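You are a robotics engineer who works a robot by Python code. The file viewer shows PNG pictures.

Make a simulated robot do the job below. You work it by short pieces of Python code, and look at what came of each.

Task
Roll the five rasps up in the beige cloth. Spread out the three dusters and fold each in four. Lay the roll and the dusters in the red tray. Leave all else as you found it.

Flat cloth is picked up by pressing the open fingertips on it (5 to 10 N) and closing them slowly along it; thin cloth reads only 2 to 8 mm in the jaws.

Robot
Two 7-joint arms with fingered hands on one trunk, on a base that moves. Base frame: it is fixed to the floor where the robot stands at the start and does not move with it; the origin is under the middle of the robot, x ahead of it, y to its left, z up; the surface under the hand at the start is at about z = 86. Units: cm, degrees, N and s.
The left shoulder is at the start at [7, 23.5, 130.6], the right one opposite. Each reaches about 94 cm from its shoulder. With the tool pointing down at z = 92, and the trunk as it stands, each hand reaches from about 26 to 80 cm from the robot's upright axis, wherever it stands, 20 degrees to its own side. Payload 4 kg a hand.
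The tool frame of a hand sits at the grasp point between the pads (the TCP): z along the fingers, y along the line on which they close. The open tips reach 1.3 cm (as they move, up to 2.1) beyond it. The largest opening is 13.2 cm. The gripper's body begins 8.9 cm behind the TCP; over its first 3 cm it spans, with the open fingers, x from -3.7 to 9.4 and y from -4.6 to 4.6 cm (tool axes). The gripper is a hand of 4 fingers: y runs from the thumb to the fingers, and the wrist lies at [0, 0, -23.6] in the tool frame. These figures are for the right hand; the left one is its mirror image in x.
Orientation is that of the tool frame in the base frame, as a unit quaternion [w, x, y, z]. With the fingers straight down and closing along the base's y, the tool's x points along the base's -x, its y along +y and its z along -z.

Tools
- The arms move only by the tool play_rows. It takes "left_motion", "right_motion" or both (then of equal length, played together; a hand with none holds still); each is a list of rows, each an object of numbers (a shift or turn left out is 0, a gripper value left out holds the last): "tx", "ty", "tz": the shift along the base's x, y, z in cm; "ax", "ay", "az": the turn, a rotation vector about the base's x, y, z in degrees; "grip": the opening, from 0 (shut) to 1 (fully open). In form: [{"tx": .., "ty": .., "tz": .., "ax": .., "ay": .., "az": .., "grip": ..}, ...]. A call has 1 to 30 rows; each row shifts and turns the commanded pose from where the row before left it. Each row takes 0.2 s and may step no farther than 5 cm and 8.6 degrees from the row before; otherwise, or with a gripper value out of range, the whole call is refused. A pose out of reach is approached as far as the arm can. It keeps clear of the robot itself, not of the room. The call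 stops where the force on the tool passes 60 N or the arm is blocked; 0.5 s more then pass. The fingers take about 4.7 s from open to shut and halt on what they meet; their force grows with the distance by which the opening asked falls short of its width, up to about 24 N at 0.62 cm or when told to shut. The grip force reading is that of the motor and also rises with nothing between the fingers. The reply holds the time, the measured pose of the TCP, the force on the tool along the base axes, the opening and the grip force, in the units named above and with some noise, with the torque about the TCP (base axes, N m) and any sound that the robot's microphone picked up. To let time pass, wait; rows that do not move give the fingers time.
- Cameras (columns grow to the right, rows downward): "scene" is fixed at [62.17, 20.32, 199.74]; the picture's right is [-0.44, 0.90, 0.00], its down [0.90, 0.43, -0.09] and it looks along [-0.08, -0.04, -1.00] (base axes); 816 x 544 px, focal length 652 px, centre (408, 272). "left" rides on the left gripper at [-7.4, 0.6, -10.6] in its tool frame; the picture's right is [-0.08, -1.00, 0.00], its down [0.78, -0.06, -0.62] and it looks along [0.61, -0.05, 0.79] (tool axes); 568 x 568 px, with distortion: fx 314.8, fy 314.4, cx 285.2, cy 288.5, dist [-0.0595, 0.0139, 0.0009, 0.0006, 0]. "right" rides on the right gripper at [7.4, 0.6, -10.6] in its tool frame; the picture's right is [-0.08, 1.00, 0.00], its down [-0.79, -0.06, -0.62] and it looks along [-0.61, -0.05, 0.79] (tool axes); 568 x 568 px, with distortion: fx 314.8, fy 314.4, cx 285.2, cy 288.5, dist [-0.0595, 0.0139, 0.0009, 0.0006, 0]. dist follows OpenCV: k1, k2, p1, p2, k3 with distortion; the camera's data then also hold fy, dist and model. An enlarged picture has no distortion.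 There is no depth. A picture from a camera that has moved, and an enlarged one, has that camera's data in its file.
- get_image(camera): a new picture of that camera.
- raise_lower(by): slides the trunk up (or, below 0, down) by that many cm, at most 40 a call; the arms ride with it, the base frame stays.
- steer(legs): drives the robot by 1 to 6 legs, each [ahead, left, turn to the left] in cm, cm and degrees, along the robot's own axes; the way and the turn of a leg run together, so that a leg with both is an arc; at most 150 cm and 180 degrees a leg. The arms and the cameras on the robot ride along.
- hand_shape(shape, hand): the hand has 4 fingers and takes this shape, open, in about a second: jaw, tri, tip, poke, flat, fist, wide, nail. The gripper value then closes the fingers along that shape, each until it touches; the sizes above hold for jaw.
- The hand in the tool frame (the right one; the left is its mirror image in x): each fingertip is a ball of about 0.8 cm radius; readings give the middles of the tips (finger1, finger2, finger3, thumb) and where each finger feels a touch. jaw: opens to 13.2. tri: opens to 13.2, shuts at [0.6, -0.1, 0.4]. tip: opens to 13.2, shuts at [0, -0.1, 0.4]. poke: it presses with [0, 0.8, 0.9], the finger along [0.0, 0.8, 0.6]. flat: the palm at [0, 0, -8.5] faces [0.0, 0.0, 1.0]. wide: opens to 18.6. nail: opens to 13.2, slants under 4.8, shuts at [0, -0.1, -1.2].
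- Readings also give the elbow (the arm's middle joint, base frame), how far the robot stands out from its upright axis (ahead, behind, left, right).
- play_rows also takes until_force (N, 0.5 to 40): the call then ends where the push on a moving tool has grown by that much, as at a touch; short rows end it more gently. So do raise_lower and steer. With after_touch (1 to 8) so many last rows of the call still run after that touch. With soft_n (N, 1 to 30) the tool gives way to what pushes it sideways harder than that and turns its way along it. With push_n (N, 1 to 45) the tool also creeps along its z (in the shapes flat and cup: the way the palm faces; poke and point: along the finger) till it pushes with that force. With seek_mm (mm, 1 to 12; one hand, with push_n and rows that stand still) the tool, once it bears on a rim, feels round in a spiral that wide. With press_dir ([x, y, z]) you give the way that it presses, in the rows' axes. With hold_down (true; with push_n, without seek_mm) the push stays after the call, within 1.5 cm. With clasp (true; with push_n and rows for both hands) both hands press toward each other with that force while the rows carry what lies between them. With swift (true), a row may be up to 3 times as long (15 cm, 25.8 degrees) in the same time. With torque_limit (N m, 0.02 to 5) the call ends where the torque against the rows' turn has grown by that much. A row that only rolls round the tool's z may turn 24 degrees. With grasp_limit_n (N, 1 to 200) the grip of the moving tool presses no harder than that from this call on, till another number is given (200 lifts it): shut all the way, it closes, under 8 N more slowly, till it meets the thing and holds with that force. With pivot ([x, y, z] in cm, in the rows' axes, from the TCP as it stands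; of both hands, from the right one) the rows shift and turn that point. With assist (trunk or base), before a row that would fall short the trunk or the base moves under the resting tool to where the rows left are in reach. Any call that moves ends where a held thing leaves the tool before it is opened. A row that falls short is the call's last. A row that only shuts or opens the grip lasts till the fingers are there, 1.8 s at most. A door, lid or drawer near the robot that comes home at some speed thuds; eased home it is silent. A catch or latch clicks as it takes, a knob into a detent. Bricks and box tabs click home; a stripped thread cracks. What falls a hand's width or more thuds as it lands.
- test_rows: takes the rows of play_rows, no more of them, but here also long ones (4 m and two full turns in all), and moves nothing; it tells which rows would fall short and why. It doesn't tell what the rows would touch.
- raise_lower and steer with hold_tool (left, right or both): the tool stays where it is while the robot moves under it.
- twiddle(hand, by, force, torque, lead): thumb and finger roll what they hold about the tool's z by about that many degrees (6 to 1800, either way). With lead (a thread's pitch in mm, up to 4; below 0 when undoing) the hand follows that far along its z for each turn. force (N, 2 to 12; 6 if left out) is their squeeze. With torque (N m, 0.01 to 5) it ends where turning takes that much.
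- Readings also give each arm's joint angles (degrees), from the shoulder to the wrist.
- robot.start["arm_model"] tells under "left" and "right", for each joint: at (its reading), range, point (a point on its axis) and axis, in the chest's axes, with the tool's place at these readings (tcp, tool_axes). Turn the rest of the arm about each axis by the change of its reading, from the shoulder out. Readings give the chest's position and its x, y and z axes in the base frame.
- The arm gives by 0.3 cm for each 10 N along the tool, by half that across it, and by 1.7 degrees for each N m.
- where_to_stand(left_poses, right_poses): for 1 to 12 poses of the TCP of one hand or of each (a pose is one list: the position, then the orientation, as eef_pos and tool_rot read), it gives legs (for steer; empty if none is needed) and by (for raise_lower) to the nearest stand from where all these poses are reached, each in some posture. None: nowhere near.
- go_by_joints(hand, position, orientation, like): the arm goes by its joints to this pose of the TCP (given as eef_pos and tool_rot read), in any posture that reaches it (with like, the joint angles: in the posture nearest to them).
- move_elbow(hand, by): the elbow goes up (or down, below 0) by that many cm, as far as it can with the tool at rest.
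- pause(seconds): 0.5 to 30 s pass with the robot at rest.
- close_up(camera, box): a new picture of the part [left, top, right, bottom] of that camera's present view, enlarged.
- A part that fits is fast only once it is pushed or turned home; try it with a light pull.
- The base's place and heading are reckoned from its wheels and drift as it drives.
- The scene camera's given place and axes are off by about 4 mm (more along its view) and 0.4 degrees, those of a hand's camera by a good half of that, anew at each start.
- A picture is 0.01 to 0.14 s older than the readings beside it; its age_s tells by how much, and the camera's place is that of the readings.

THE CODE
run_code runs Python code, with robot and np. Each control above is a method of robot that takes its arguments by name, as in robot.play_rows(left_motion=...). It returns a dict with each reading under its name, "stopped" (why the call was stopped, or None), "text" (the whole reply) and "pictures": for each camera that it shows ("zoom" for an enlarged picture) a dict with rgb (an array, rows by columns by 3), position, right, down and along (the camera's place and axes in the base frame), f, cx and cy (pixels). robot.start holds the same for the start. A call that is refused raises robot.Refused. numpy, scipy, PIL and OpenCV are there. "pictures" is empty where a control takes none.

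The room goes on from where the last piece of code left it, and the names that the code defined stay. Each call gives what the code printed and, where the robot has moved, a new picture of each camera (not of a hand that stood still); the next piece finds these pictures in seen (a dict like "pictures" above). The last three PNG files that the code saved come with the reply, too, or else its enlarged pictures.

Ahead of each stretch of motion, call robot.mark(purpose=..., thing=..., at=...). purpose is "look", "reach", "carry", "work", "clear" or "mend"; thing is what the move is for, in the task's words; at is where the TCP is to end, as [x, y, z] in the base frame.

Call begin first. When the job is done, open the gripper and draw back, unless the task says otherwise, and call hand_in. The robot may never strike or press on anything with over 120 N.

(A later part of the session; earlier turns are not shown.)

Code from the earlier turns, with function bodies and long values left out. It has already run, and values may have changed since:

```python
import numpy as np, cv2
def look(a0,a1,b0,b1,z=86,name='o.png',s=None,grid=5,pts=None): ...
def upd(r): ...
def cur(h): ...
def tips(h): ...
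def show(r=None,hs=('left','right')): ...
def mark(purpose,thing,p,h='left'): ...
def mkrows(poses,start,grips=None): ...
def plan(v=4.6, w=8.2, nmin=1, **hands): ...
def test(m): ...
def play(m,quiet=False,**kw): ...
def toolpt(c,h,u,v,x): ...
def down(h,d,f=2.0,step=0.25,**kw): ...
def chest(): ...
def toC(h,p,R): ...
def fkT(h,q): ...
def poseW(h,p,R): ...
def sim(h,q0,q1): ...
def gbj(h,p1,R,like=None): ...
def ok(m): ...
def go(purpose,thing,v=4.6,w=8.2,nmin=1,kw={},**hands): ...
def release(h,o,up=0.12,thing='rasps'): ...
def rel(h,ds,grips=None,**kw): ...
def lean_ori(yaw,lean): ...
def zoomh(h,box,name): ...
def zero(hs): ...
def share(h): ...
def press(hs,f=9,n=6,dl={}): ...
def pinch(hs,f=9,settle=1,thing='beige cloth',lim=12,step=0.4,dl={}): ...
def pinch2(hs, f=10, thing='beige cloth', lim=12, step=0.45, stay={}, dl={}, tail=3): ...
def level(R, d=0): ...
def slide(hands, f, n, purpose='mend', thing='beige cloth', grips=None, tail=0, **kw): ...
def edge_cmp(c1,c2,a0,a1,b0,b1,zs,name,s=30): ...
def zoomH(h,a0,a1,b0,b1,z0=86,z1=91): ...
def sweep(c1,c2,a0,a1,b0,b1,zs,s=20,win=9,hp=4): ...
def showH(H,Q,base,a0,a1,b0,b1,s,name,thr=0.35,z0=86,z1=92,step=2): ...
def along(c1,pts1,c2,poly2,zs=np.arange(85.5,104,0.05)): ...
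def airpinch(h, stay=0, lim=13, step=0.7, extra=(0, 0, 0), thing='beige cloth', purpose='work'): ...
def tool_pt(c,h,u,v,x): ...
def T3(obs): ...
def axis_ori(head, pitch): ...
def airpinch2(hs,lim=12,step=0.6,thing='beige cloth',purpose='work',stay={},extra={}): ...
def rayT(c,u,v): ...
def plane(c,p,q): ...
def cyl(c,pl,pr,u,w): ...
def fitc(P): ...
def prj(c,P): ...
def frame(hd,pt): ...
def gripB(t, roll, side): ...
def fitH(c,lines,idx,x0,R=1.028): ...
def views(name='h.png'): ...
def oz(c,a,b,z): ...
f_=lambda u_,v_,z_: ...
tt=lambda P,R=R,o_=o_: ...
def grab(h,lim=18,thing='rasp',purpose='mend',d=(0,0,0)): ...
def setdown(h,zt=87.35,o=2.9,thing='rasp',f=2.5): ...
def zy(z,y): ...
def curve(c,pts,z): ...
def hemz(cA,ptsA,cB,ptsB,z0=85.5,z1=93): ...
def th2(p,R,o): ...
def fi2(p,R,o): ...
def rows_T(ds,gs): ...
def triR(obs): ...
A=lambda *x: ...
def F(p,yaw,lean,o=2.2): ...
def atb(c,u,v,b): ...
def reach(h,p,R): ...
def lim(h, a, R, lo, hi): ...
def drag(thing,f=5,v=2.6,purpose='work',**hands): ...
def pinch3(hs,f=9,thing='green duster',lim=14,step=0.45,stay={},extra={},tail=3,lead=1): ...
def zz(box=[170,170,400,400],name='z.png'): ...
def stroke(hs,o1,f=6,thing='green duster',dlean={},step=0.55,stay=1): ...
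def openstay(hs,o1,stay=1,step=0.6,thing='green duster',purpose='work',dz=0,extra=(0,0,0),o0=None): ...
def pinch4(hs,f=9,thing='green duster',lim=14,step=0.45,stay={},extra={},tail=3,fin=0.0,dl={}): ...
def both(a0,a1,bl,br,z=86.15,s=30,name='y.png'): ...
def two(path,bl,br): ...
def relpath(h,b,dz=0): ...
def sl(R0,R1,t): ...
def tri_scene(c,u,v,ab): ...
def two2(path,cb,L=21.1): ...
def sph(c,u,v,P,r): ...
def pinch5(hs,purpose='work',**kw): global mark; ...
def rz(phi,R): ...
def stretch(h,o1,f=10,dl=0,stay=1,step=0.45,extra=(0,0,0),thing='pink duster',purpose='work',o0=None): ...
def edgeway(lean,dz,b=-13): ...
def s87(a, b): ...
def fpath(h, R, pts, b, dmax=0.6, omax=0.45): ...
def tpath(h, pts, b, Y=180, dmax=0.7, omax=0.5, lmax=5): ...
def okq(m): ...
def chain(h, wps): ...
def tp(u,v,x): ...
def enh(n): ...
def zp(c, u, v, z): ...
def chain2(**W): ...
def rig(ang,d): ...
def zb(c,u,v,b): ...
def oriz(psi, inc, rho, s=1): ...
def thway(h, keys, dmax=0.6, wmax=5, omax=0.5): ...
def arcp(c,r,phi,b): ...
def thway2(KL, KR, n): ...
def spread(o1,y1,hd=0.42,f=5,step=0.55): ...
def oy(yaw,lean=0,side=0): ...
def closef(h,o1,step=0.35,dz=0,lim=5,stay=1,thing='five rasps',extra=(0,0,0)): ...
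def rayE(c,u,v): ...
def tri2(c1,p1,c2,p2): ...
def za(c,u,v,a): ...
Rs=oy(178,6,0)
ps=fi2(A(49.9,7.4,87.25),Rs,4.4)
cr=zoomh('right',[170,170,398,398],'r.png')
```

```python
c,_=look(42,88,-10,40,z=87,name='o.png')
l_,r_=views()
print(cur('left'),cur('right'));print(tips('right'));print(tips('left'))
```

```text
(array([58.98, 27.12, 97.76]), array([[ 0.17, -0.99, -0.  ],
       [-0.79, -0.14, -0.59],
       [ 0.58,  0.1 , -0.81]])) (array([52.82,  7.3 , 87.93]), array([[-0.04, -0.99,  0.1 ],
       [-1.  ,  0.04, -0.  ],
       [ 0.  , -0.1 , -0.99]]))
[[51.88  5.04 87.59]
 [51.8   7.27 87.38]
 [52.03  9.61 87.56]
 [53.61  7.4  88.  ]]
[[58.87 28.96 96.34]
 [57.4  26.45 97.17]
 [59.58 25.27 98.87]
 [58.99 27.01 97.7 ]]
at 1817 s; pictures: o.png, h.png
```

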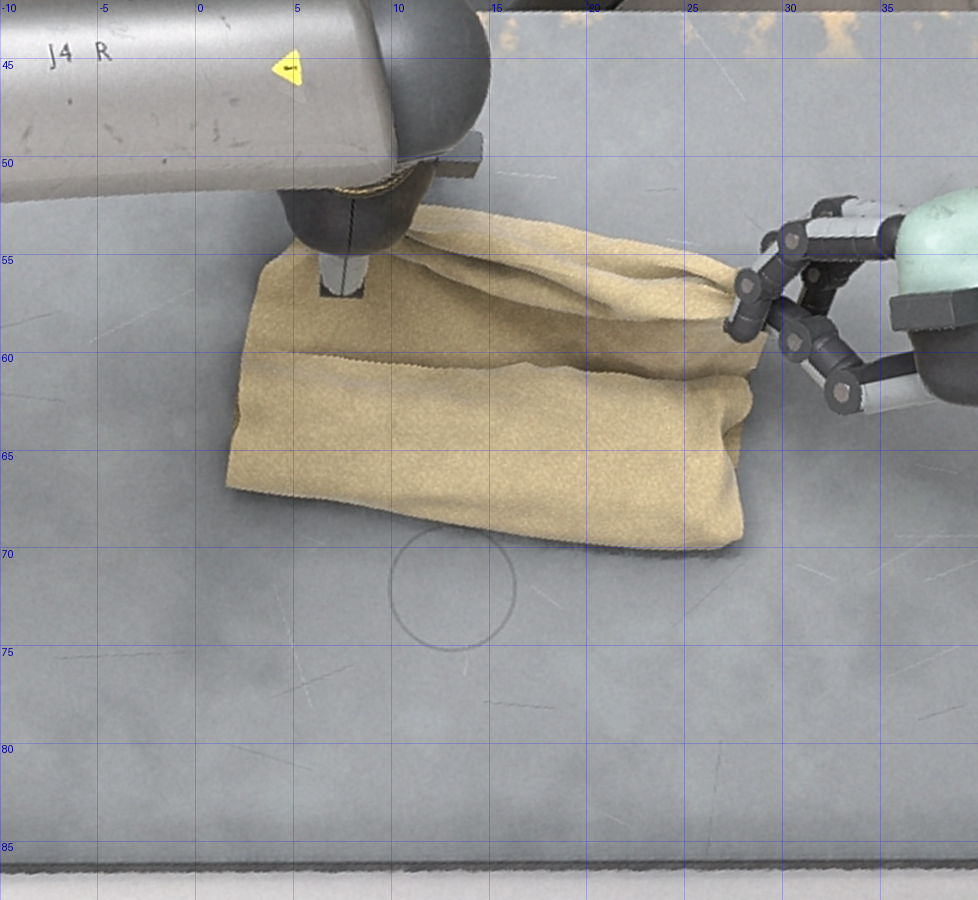

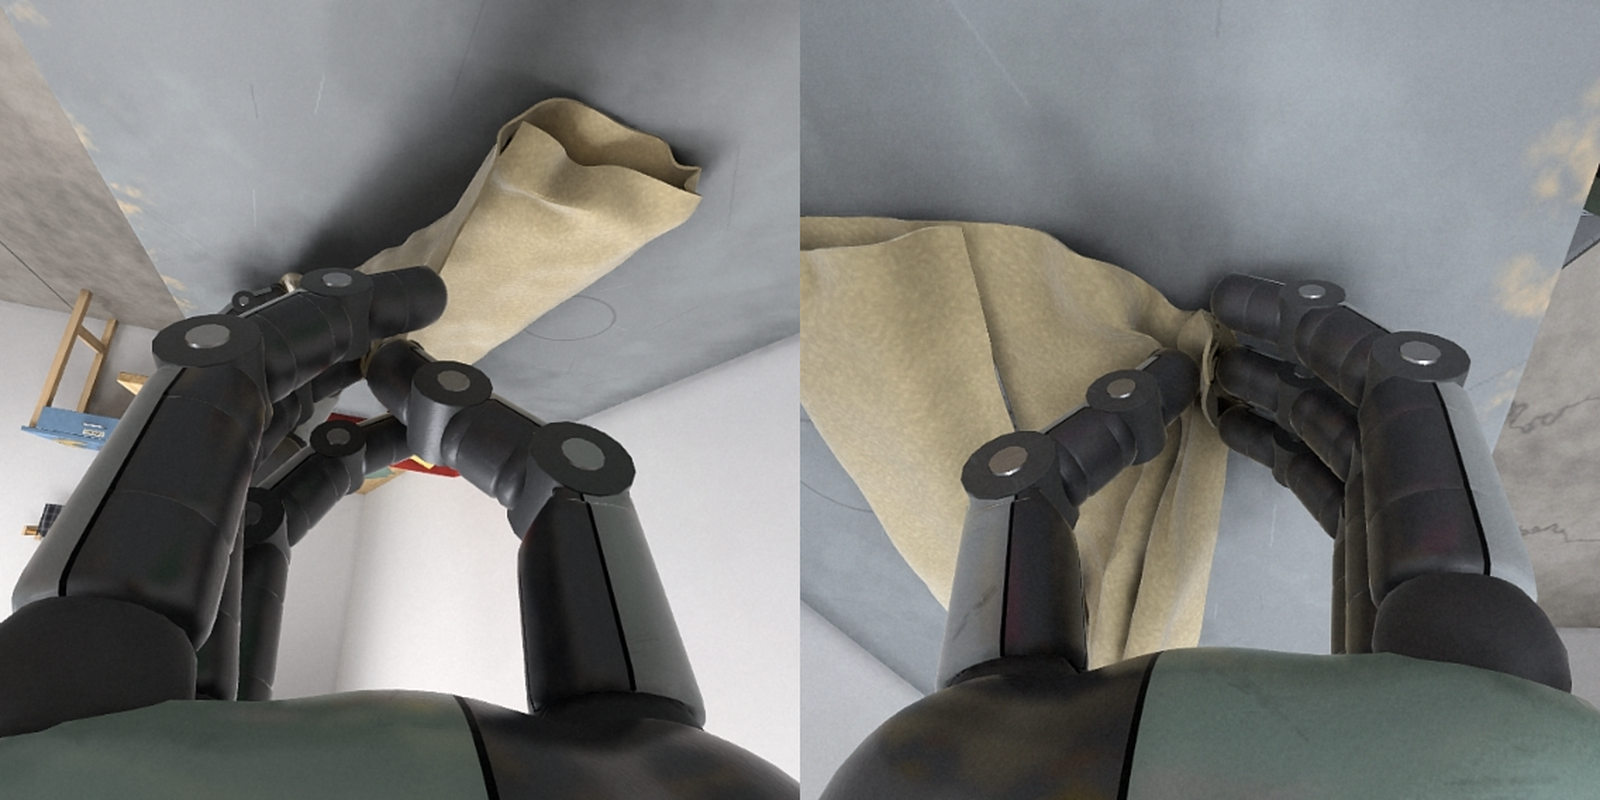

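```python
mark('work','beige cloth',cur('right')[0]+np.array([0.3,0,2.5]),'right')
r=upd(robot.play_rows(right_motion=[{'grip':0},{'grip':0},{'grip':0}],grasp_limit_n=17));show(r,['right']);print(tips('right'))
r=rel('right',[(0.05,0,0.4),(0.1,0,0.6),(0.1,0,0.7),(0.1,0,0.8),(0,0,0)])
print(tips('right'))
c,_=look(42,88,-10,40,z=87,name='o.png');l_,r_=views()
```

```text
t 1818.0 stopped None chest [ 13.04  11.11 130.81]
  right T [52.83  7.31 87.94] y [-0.99  0.04 -0.1 ] z [ 0.1  -0.   -0.99] F [0.55 0.59 1.5 ] open 0.09 gf 16.6 q [  93.   10. -116.  114.  -67.  -13.   15.]
  >> left_mean force: [-0.25, -0.41, 0.0] | right_mean force: [0.49, 0.57, 1.24] | right joints allow a turn about the tool's z of: [160.0, -200.0]
[[52.7   5.02 87.71]
 [51.68  7.36 87.2 ]
 [52.91  9.61 87.71]
 [53.28  7.31 87.93]]
t 1819.3 stopped None chest [ 13.03  11.1  130.81]
  right T [53.19  7.34 90.41] y [-0.99  0.03 -0.1 ] z [ 0.1  -0.   -0.99] F [1.23 0.42 0.  ] open 0.0 gf 17.0 q [  96.   11. -113.  116.  -69.  -10.   16.]
  >> right joints allow a turn about the tool's z of: [160.0, -200.0]
[[53.31  5.03 90.29]
 [51.9   7.38 89.58]
 [53.34  9.56 90.32]
 [53.67  7.36 90.29]]
at 1819 s; pictures: scene, right, o.png, h.png
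```

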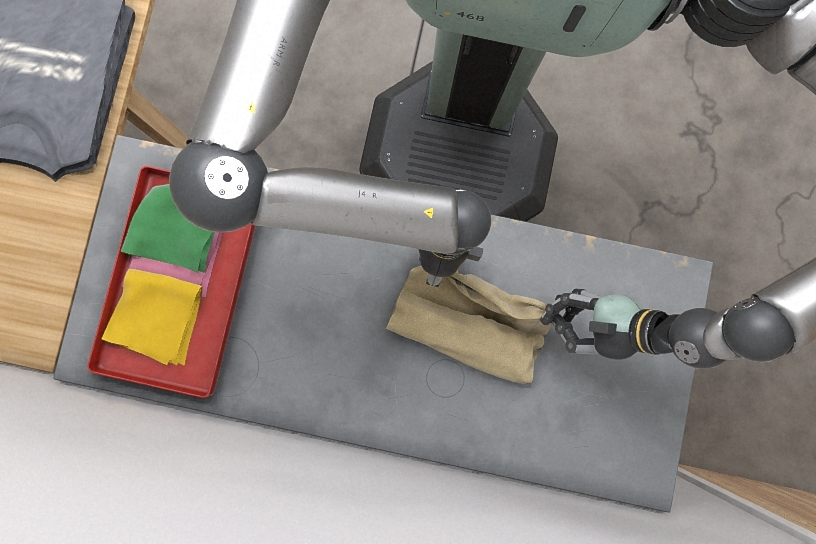

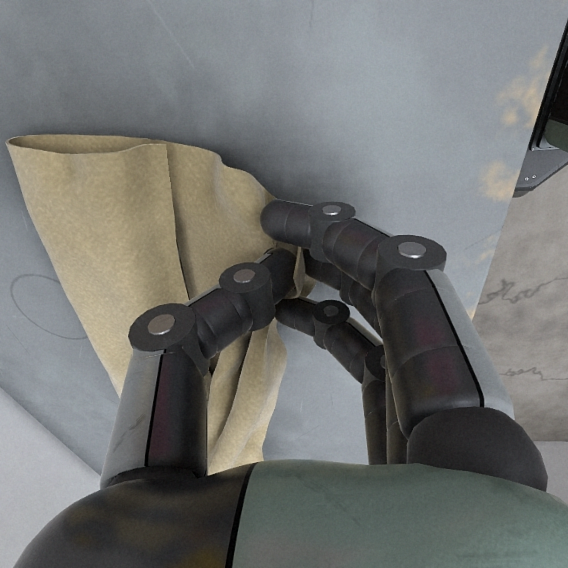

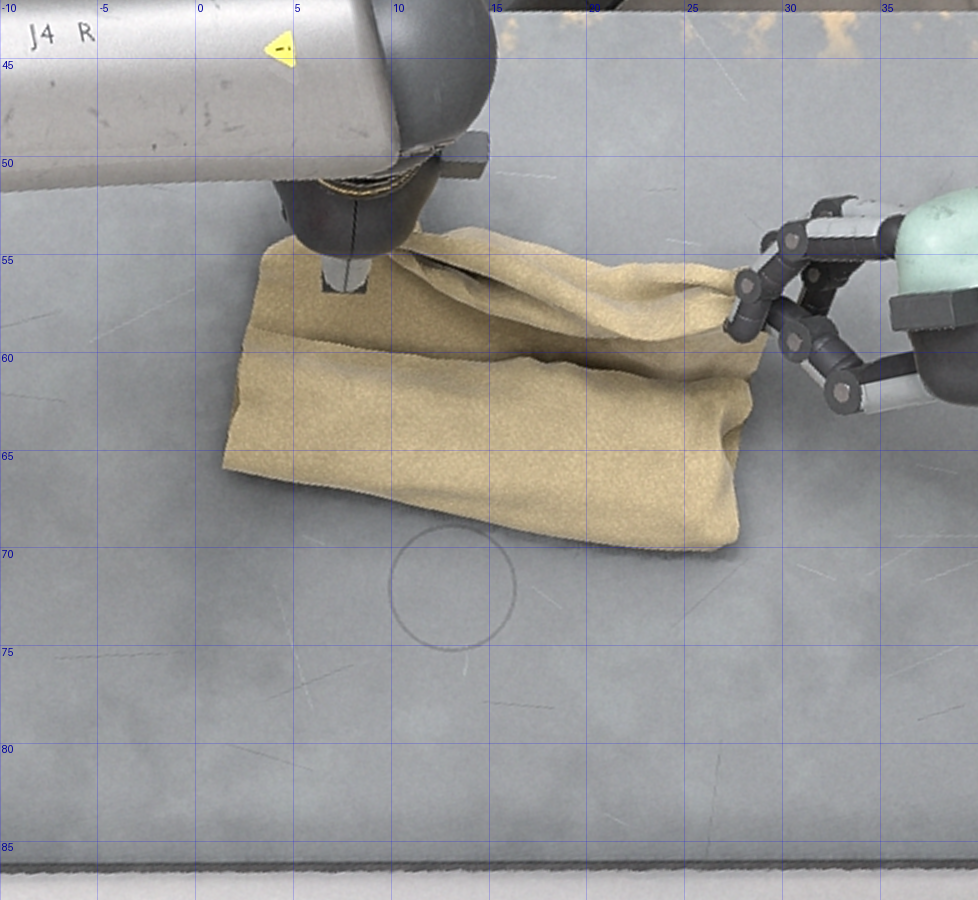

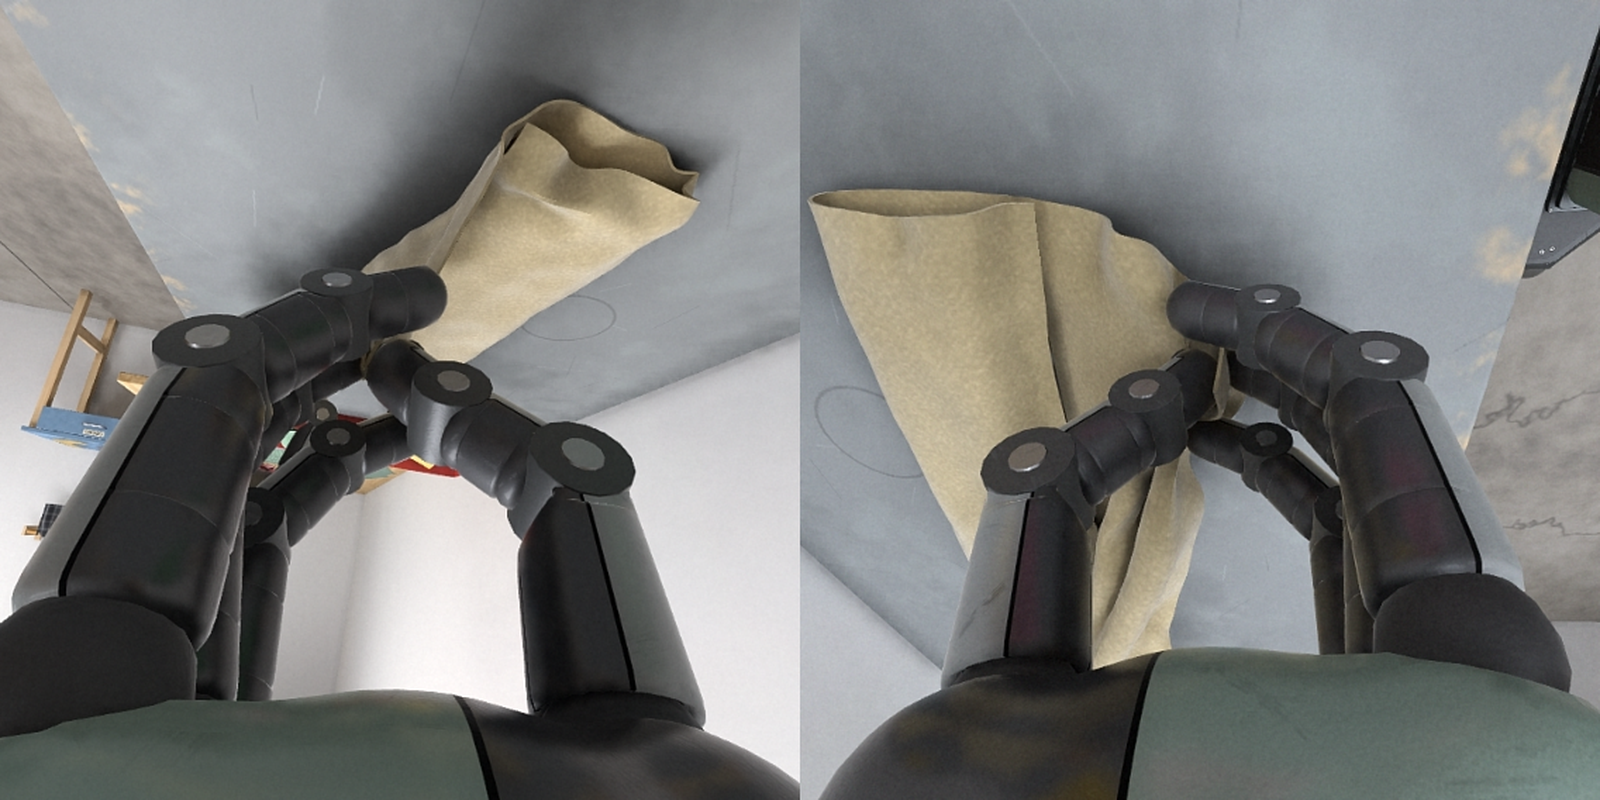

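```python
cR=zoomh('right',[130,130,400,400],'zr.png');enh('zr.png')
cL=zoomh('left',[240,40,520,320],'zl.png');enh('zl.png')
c,_=look(48,74,-2,34,z=88,name='o.png',grid=2)
```

```text
at 1819 s; pictures: zr.png, zl.png, o.png
```

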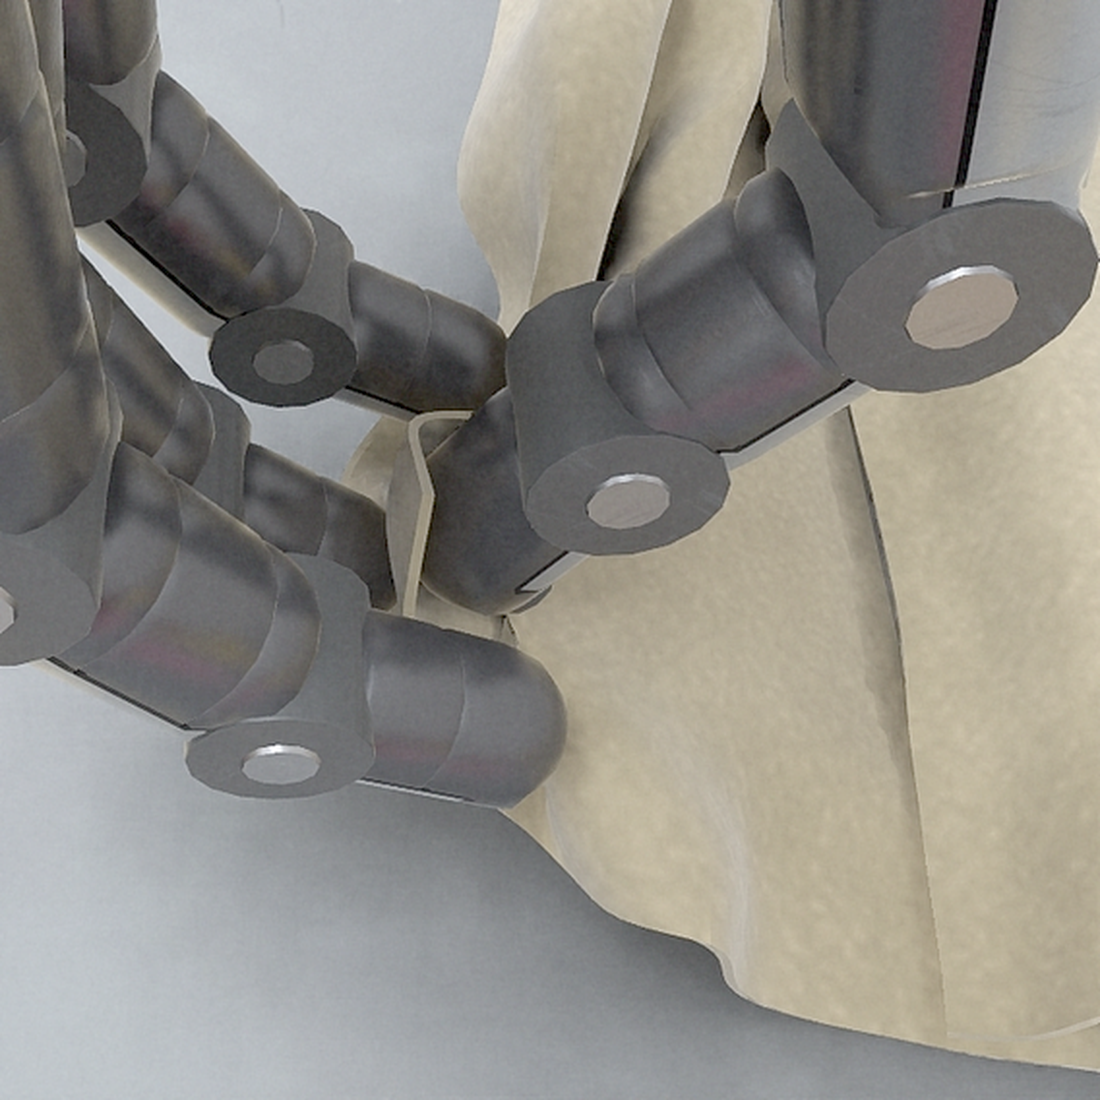

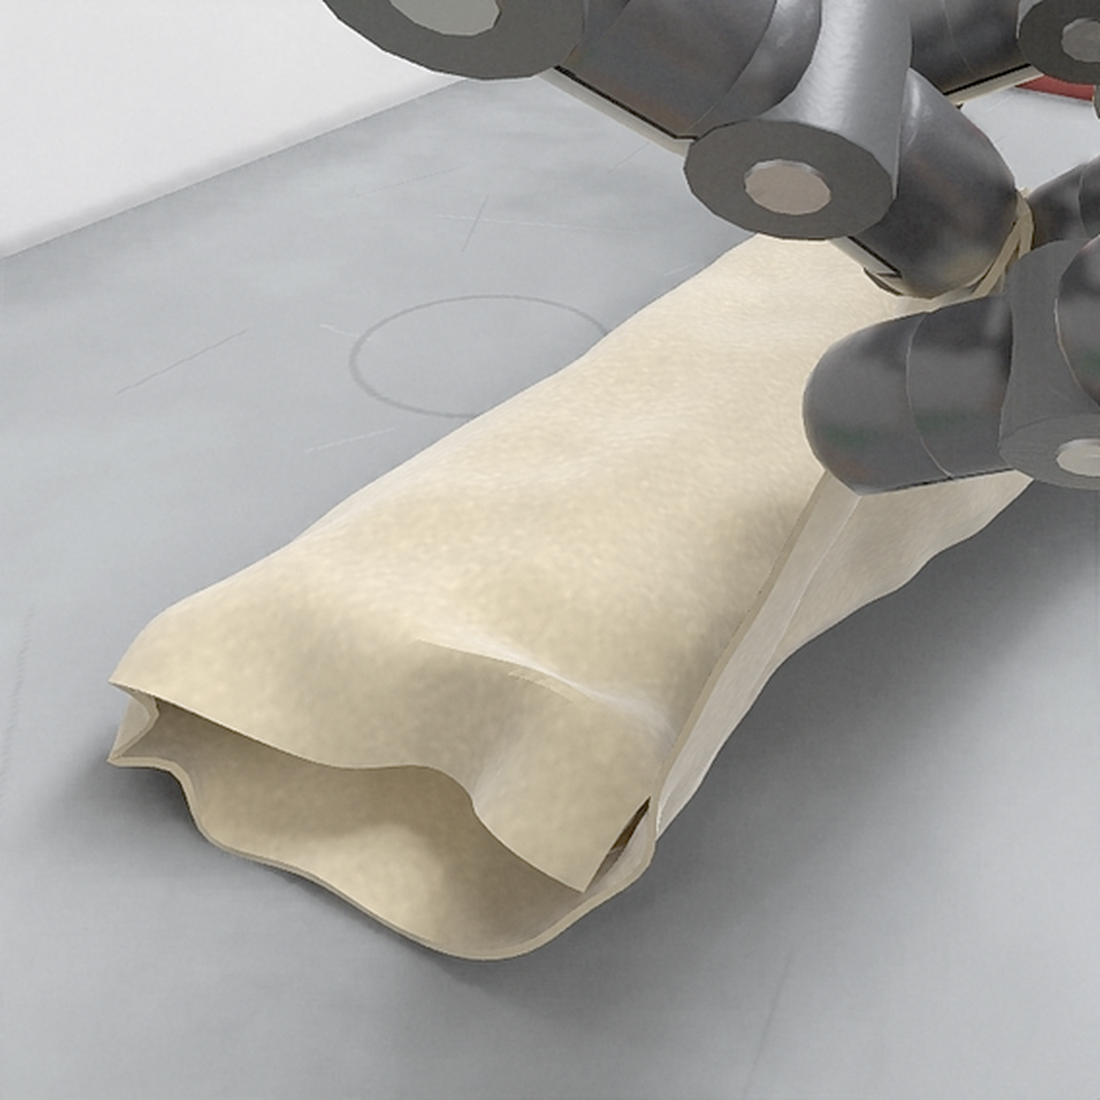

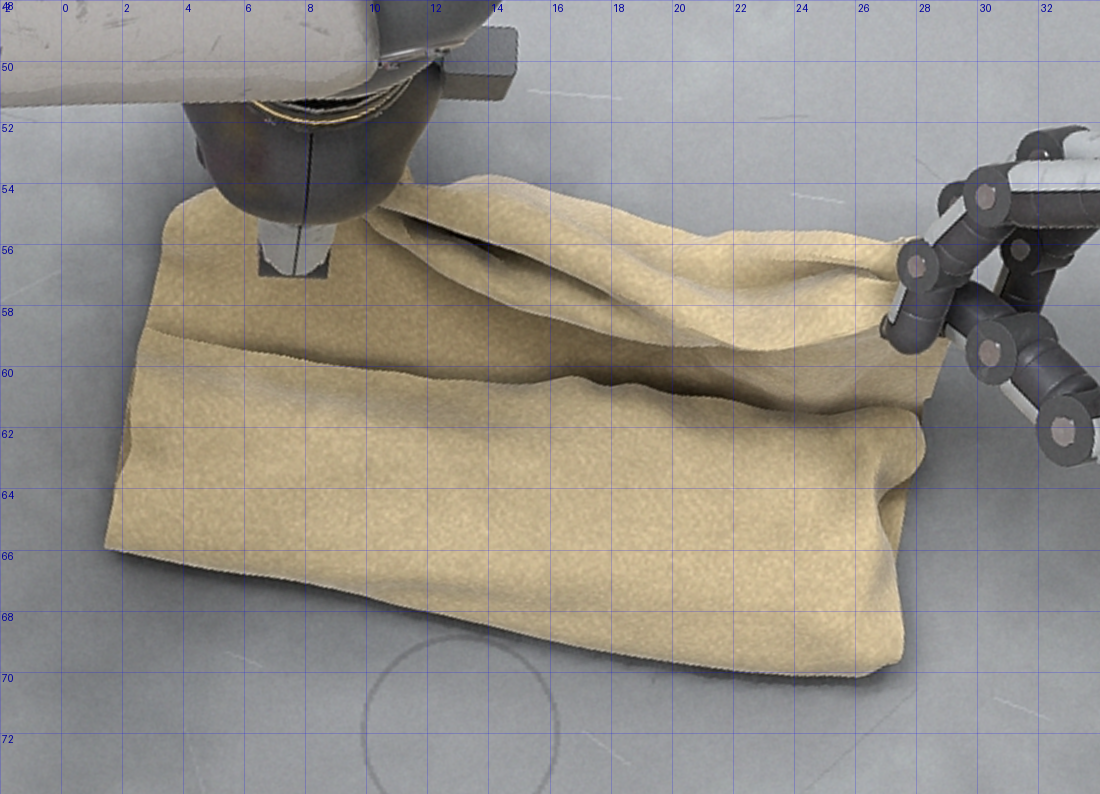

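```python
RR=oy(178,6,0);RL=oriz(0,36,10,-1)
r=go('work','beige cloth',v=1.0,w=4,right=[((55.8,7.2,93.2),RR,None),((59.8,7.0,95.4),RR,None)],left=[((60.2,27.0,98.2),RL,None),((61.8,27.0,98.6),RL,None)])
c,_=look(48,78,-2,34,z=88,name='o.png',grid=2);l_,r_=views()
```

```text
t 1822.7 stopped None chest [ 13.06  11.09 130.81]
  right T [59.81  6.95 95.39] y [-0.99  0.03 -0.11] z [ 0.11 -0.   -0.99] F [-0.33 -0.95  0.7 ] open 0.0 gf 17.1 q [ 101.   14. -110.  108.  -71.   -1.    6.]
  left T [61.85 26.82 98.66] y [-0.99 -0.14  0.1 ] z [-0.   -0.59 -0.81] F [-0.41 -0.   -0.2 ] open 0.0 gf 17.6 q [ 88.  62. -99. 111. -53.  19. -28.]
  >> left joints allow a turn about the tool's z of: [150.0, -200.0] | right joints allow a turn about the tool's z of: [170.0, -190.0]
at 1823 s; pictures: scene, right, left, o.png, h.png
```

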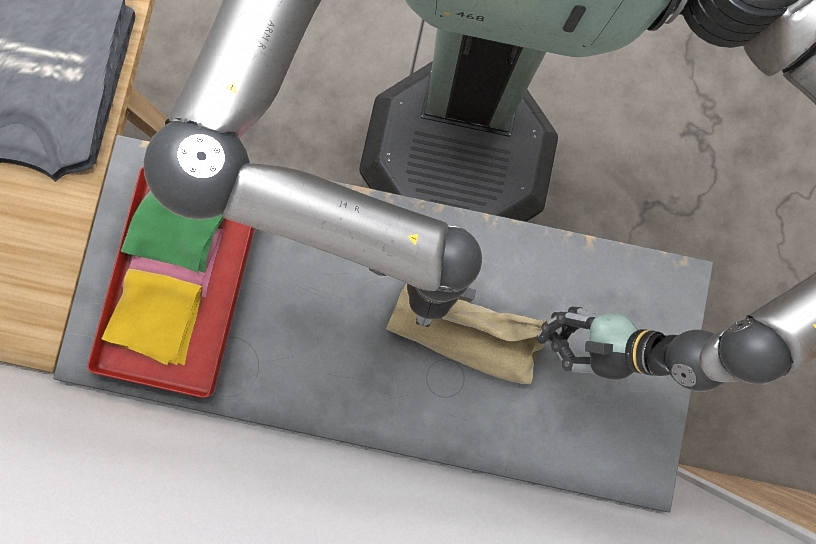

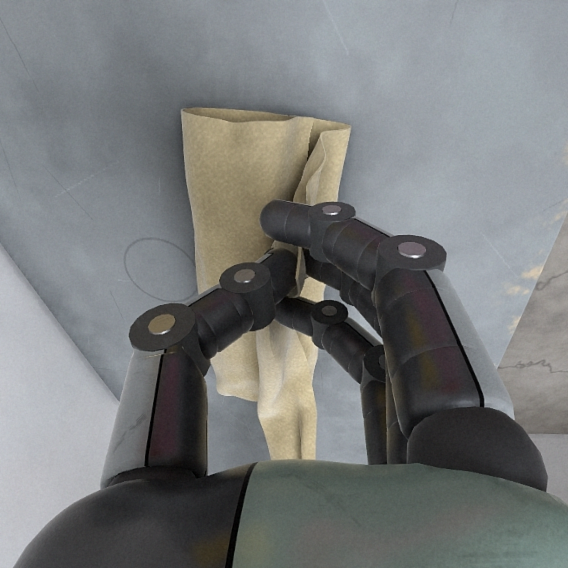

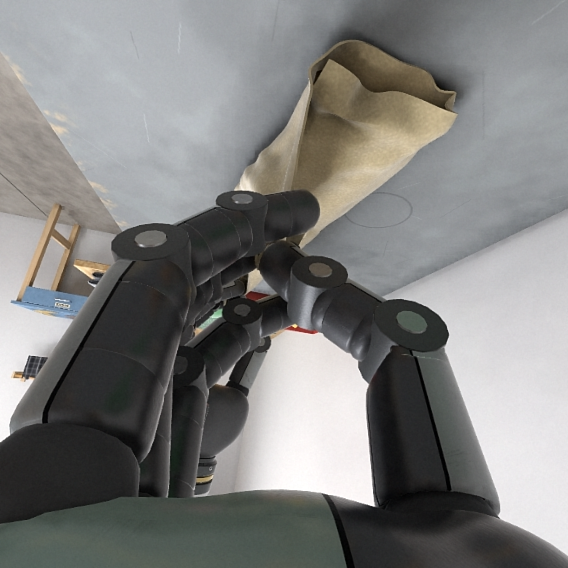

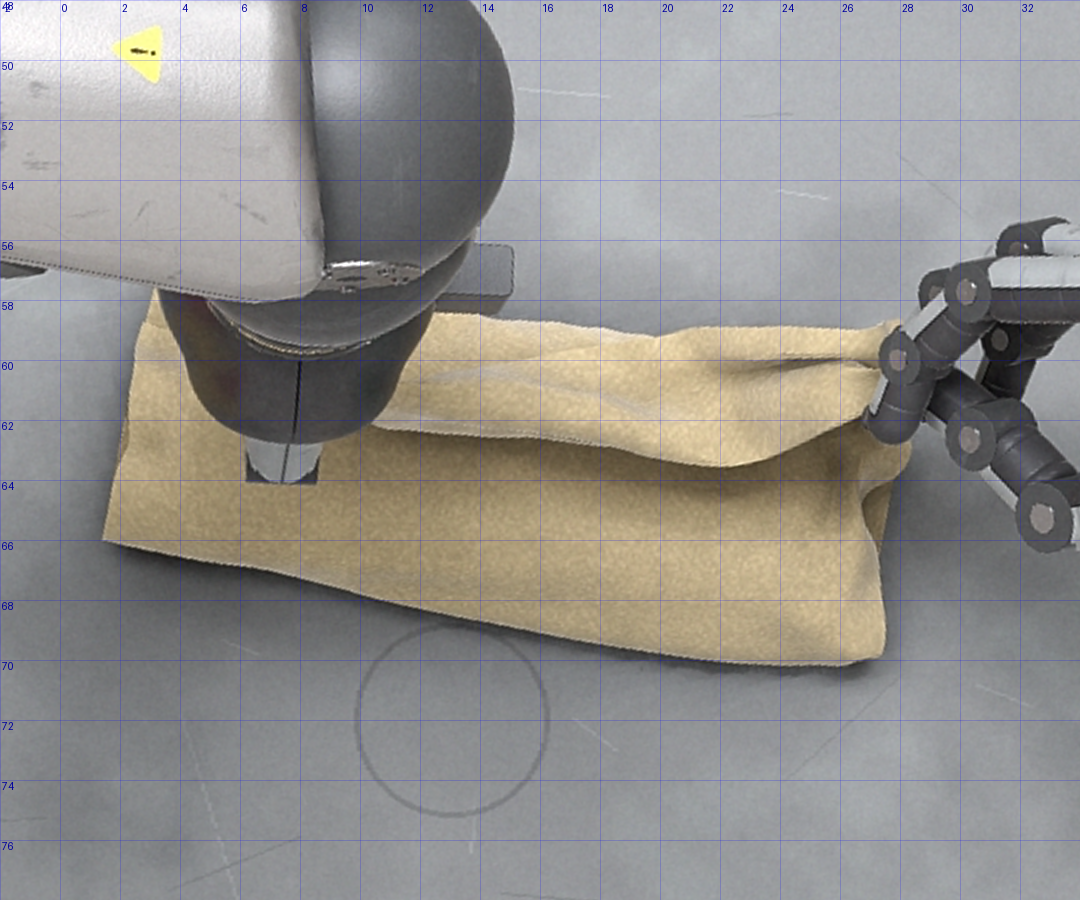

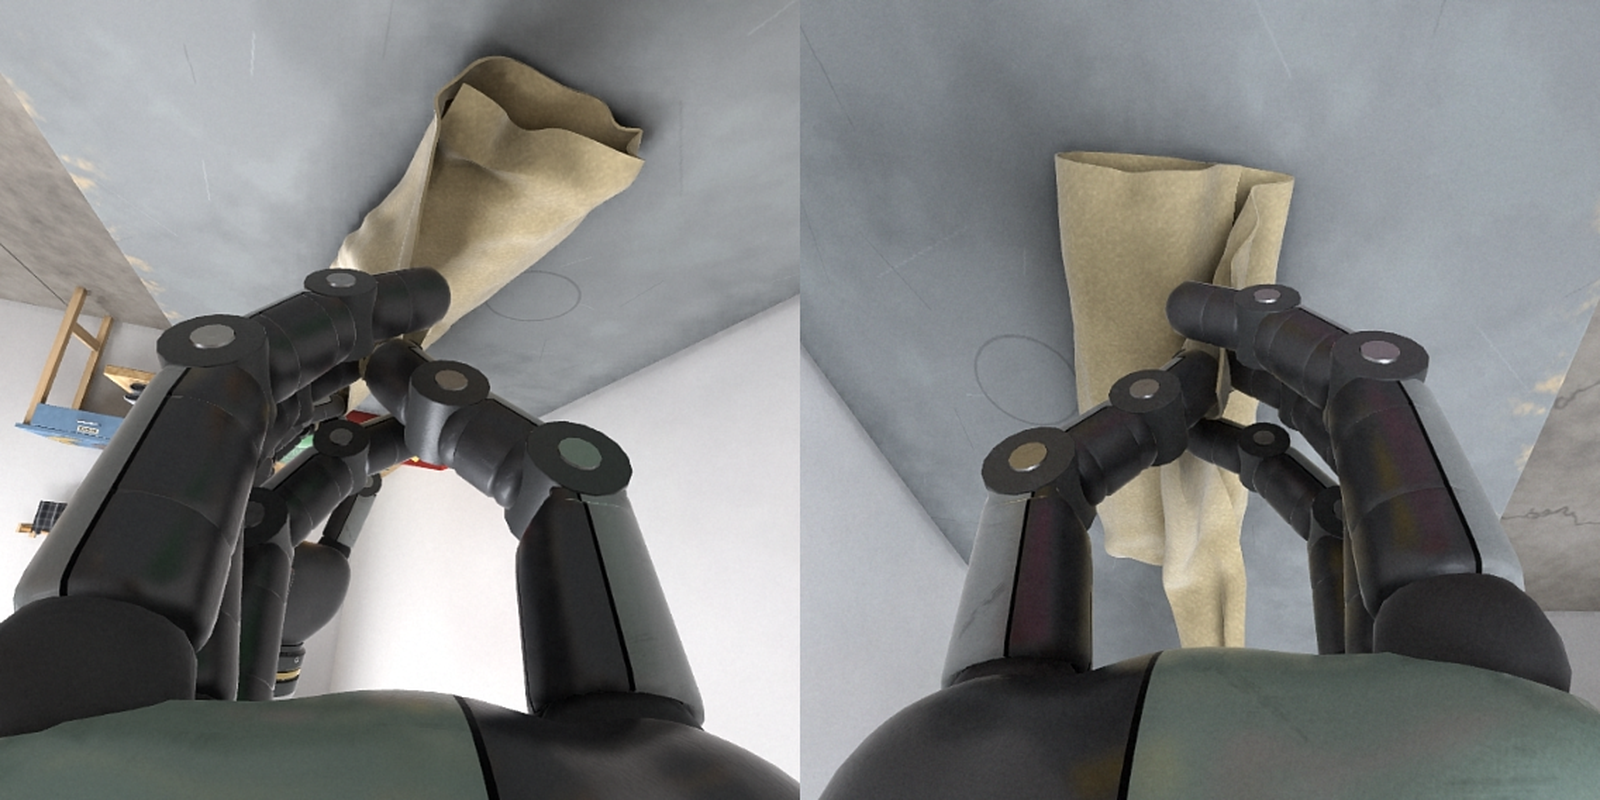

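```python
r=go('work','beige cloth',v=0.8,w=4,right=[((61.2,6.9,98.0),RR,None)])
cR=zoomh('right',[130,60,430,360],'zr.png');enh('zr.png')
cL=zoomh('left',[190,20,490,320],'zl.png');enh('zl.png')
c,_=look(48,78,-2,34,z=88,name='o.png',grid=2)
```

```text
t 1824.4 stopped None chest [ 13.05  11.1  130.86]
  right T [61.16  6.88 97.99] y [-0.99  0.03 -0.1 ] z [ 0.1  -0.01 -0.99] F [-0.07  0.12  0.4 ] open 0.0 gf 17.3 q [ 107.   13. -112.  107.  -68.    4.    5.]
  >> right joints allow a turn about the tool's z of: [170.0, -190.0]
at 1824 s; pictures: scene, right, zr.png, zl.png, o.png
```

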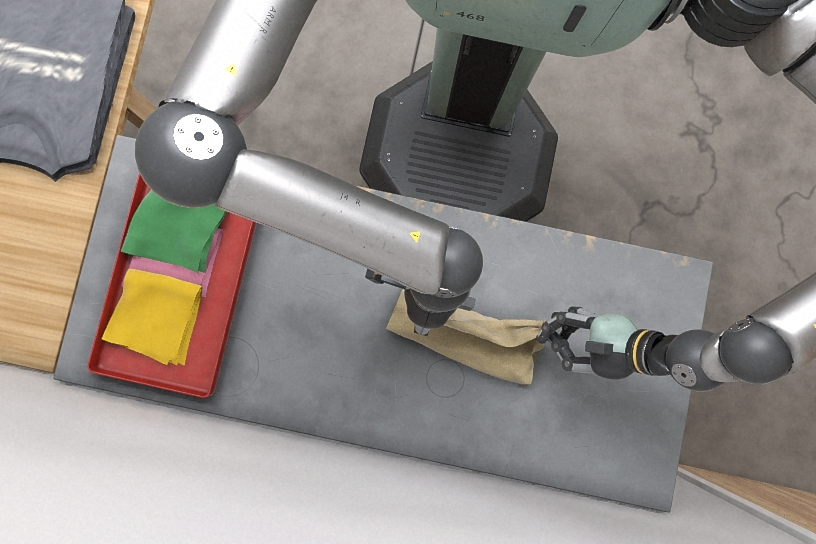

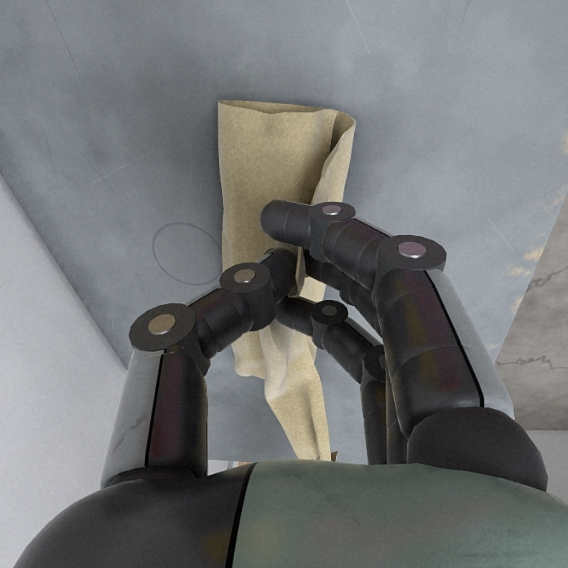

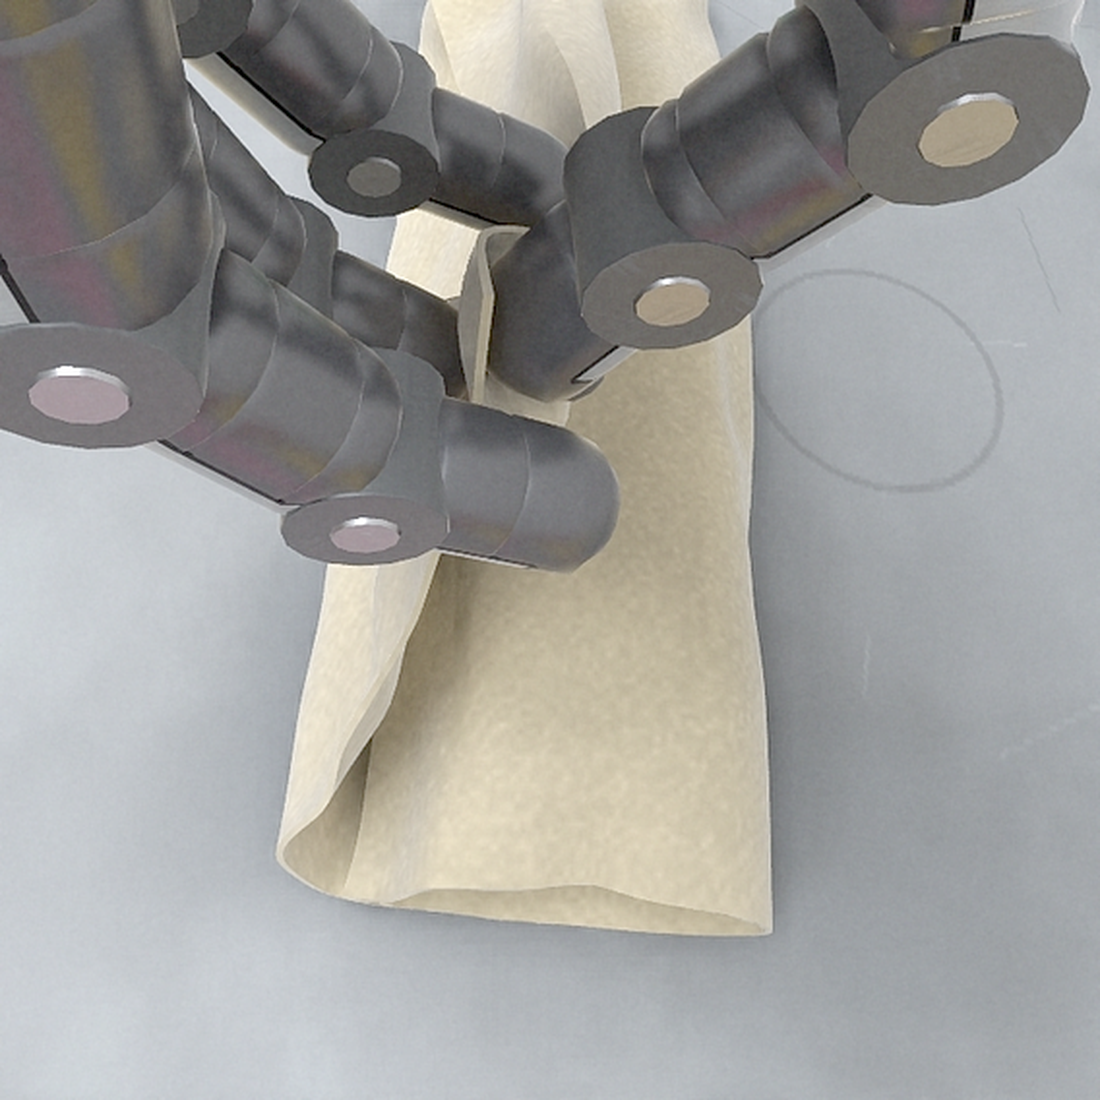

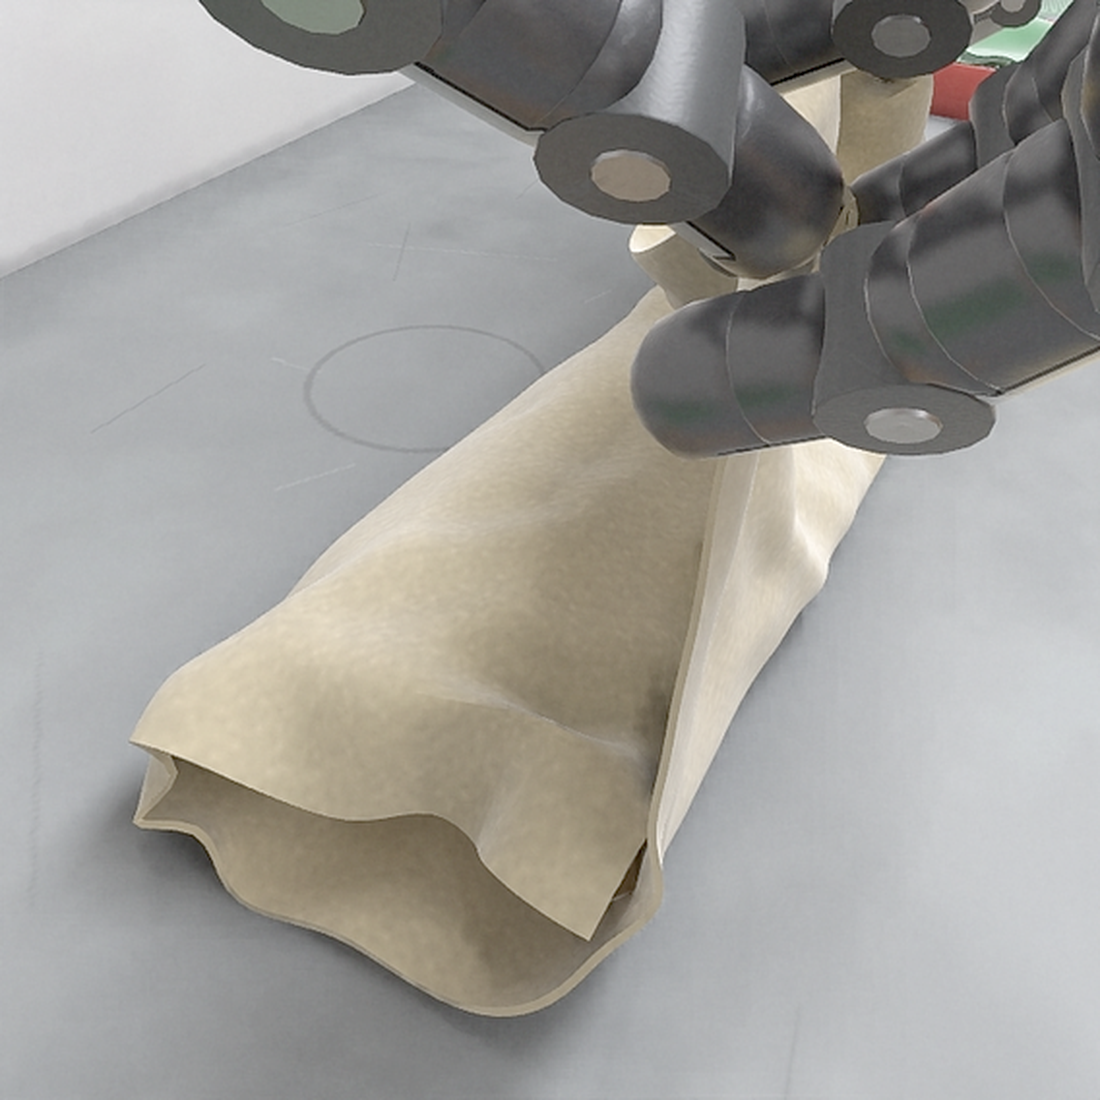

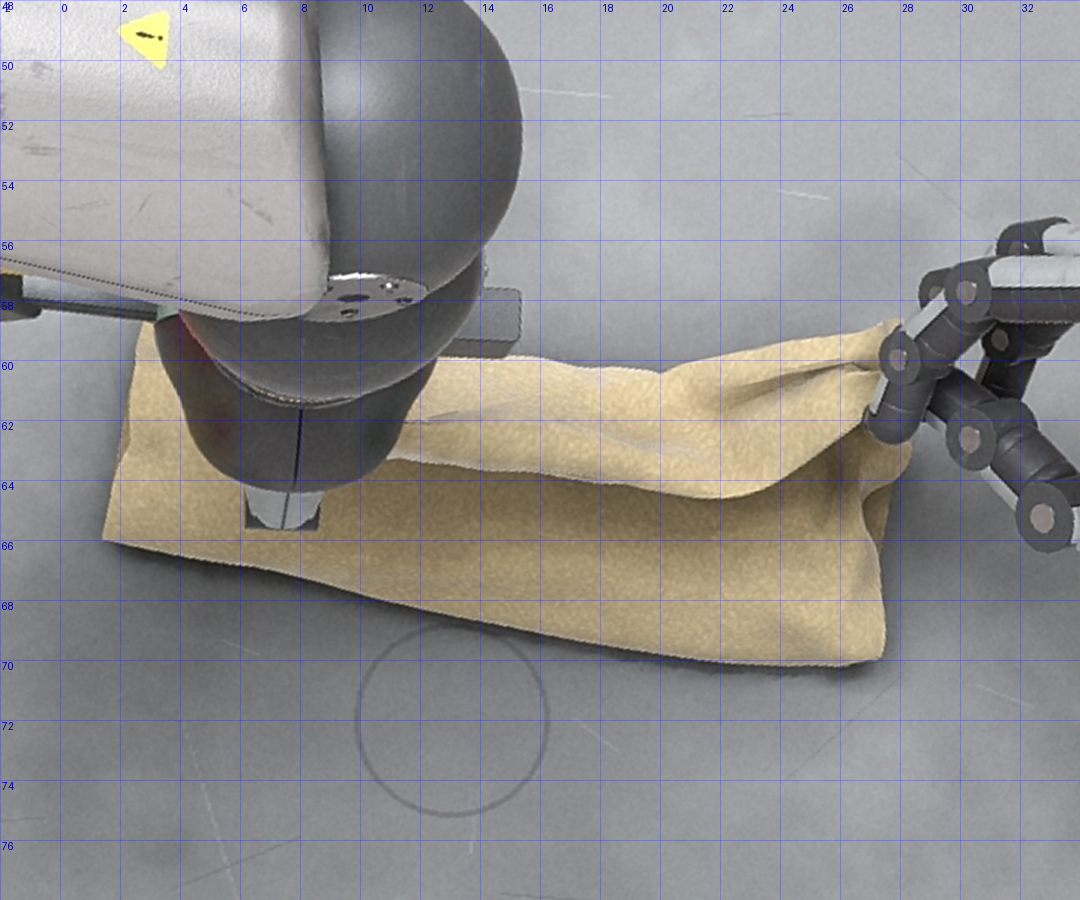

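```python
r=go('work','beige cloth',v=0.8,w=4,right=[((62.4,6.7,101.2),RR,None)],left=[((63.0,26.9,99.0),RL,None)])
cR=zoomh('right',[150,50,450,350],'zr.png');enh('zr.png')
cL=zoomh('left',[170,10,470,310],'zl.png');enh('zl.png')
c,_=look(48,78,-2,34,z=88,name='o.png',grid=2)
```

```text
t 1826.3 stopped None chest [ 13.07  11.09 130.85]
  right T [ 62.39   6.76 101.19] y [-0.99  0.03 -0.1 ] z [ 0.1  -0.01 -0.99] F [-0.31 -0.44  0.3 ] open 0.0 gf 17.2 q [ 110.   14. -110.  106.  -70.    8.    3.]
  left T [63.05 26.92 98.96] y [-0.98 -0.14  0.1 ] z [-0.   -0.59 -0.81] F [-0.49  0.12 -0.5 ] open 0.0 gf 18.6 q [ 88.  61. -98. 109. -54.  20. -29.]
  >> left joints allow a turn about the tool's z of: [150.0, -200.0] | right joints allow a turn about the tool's z of: [170.0, -190.0]
at 1826 s; pictures: scene, right, left, zr.png, zl.png, o.png
```

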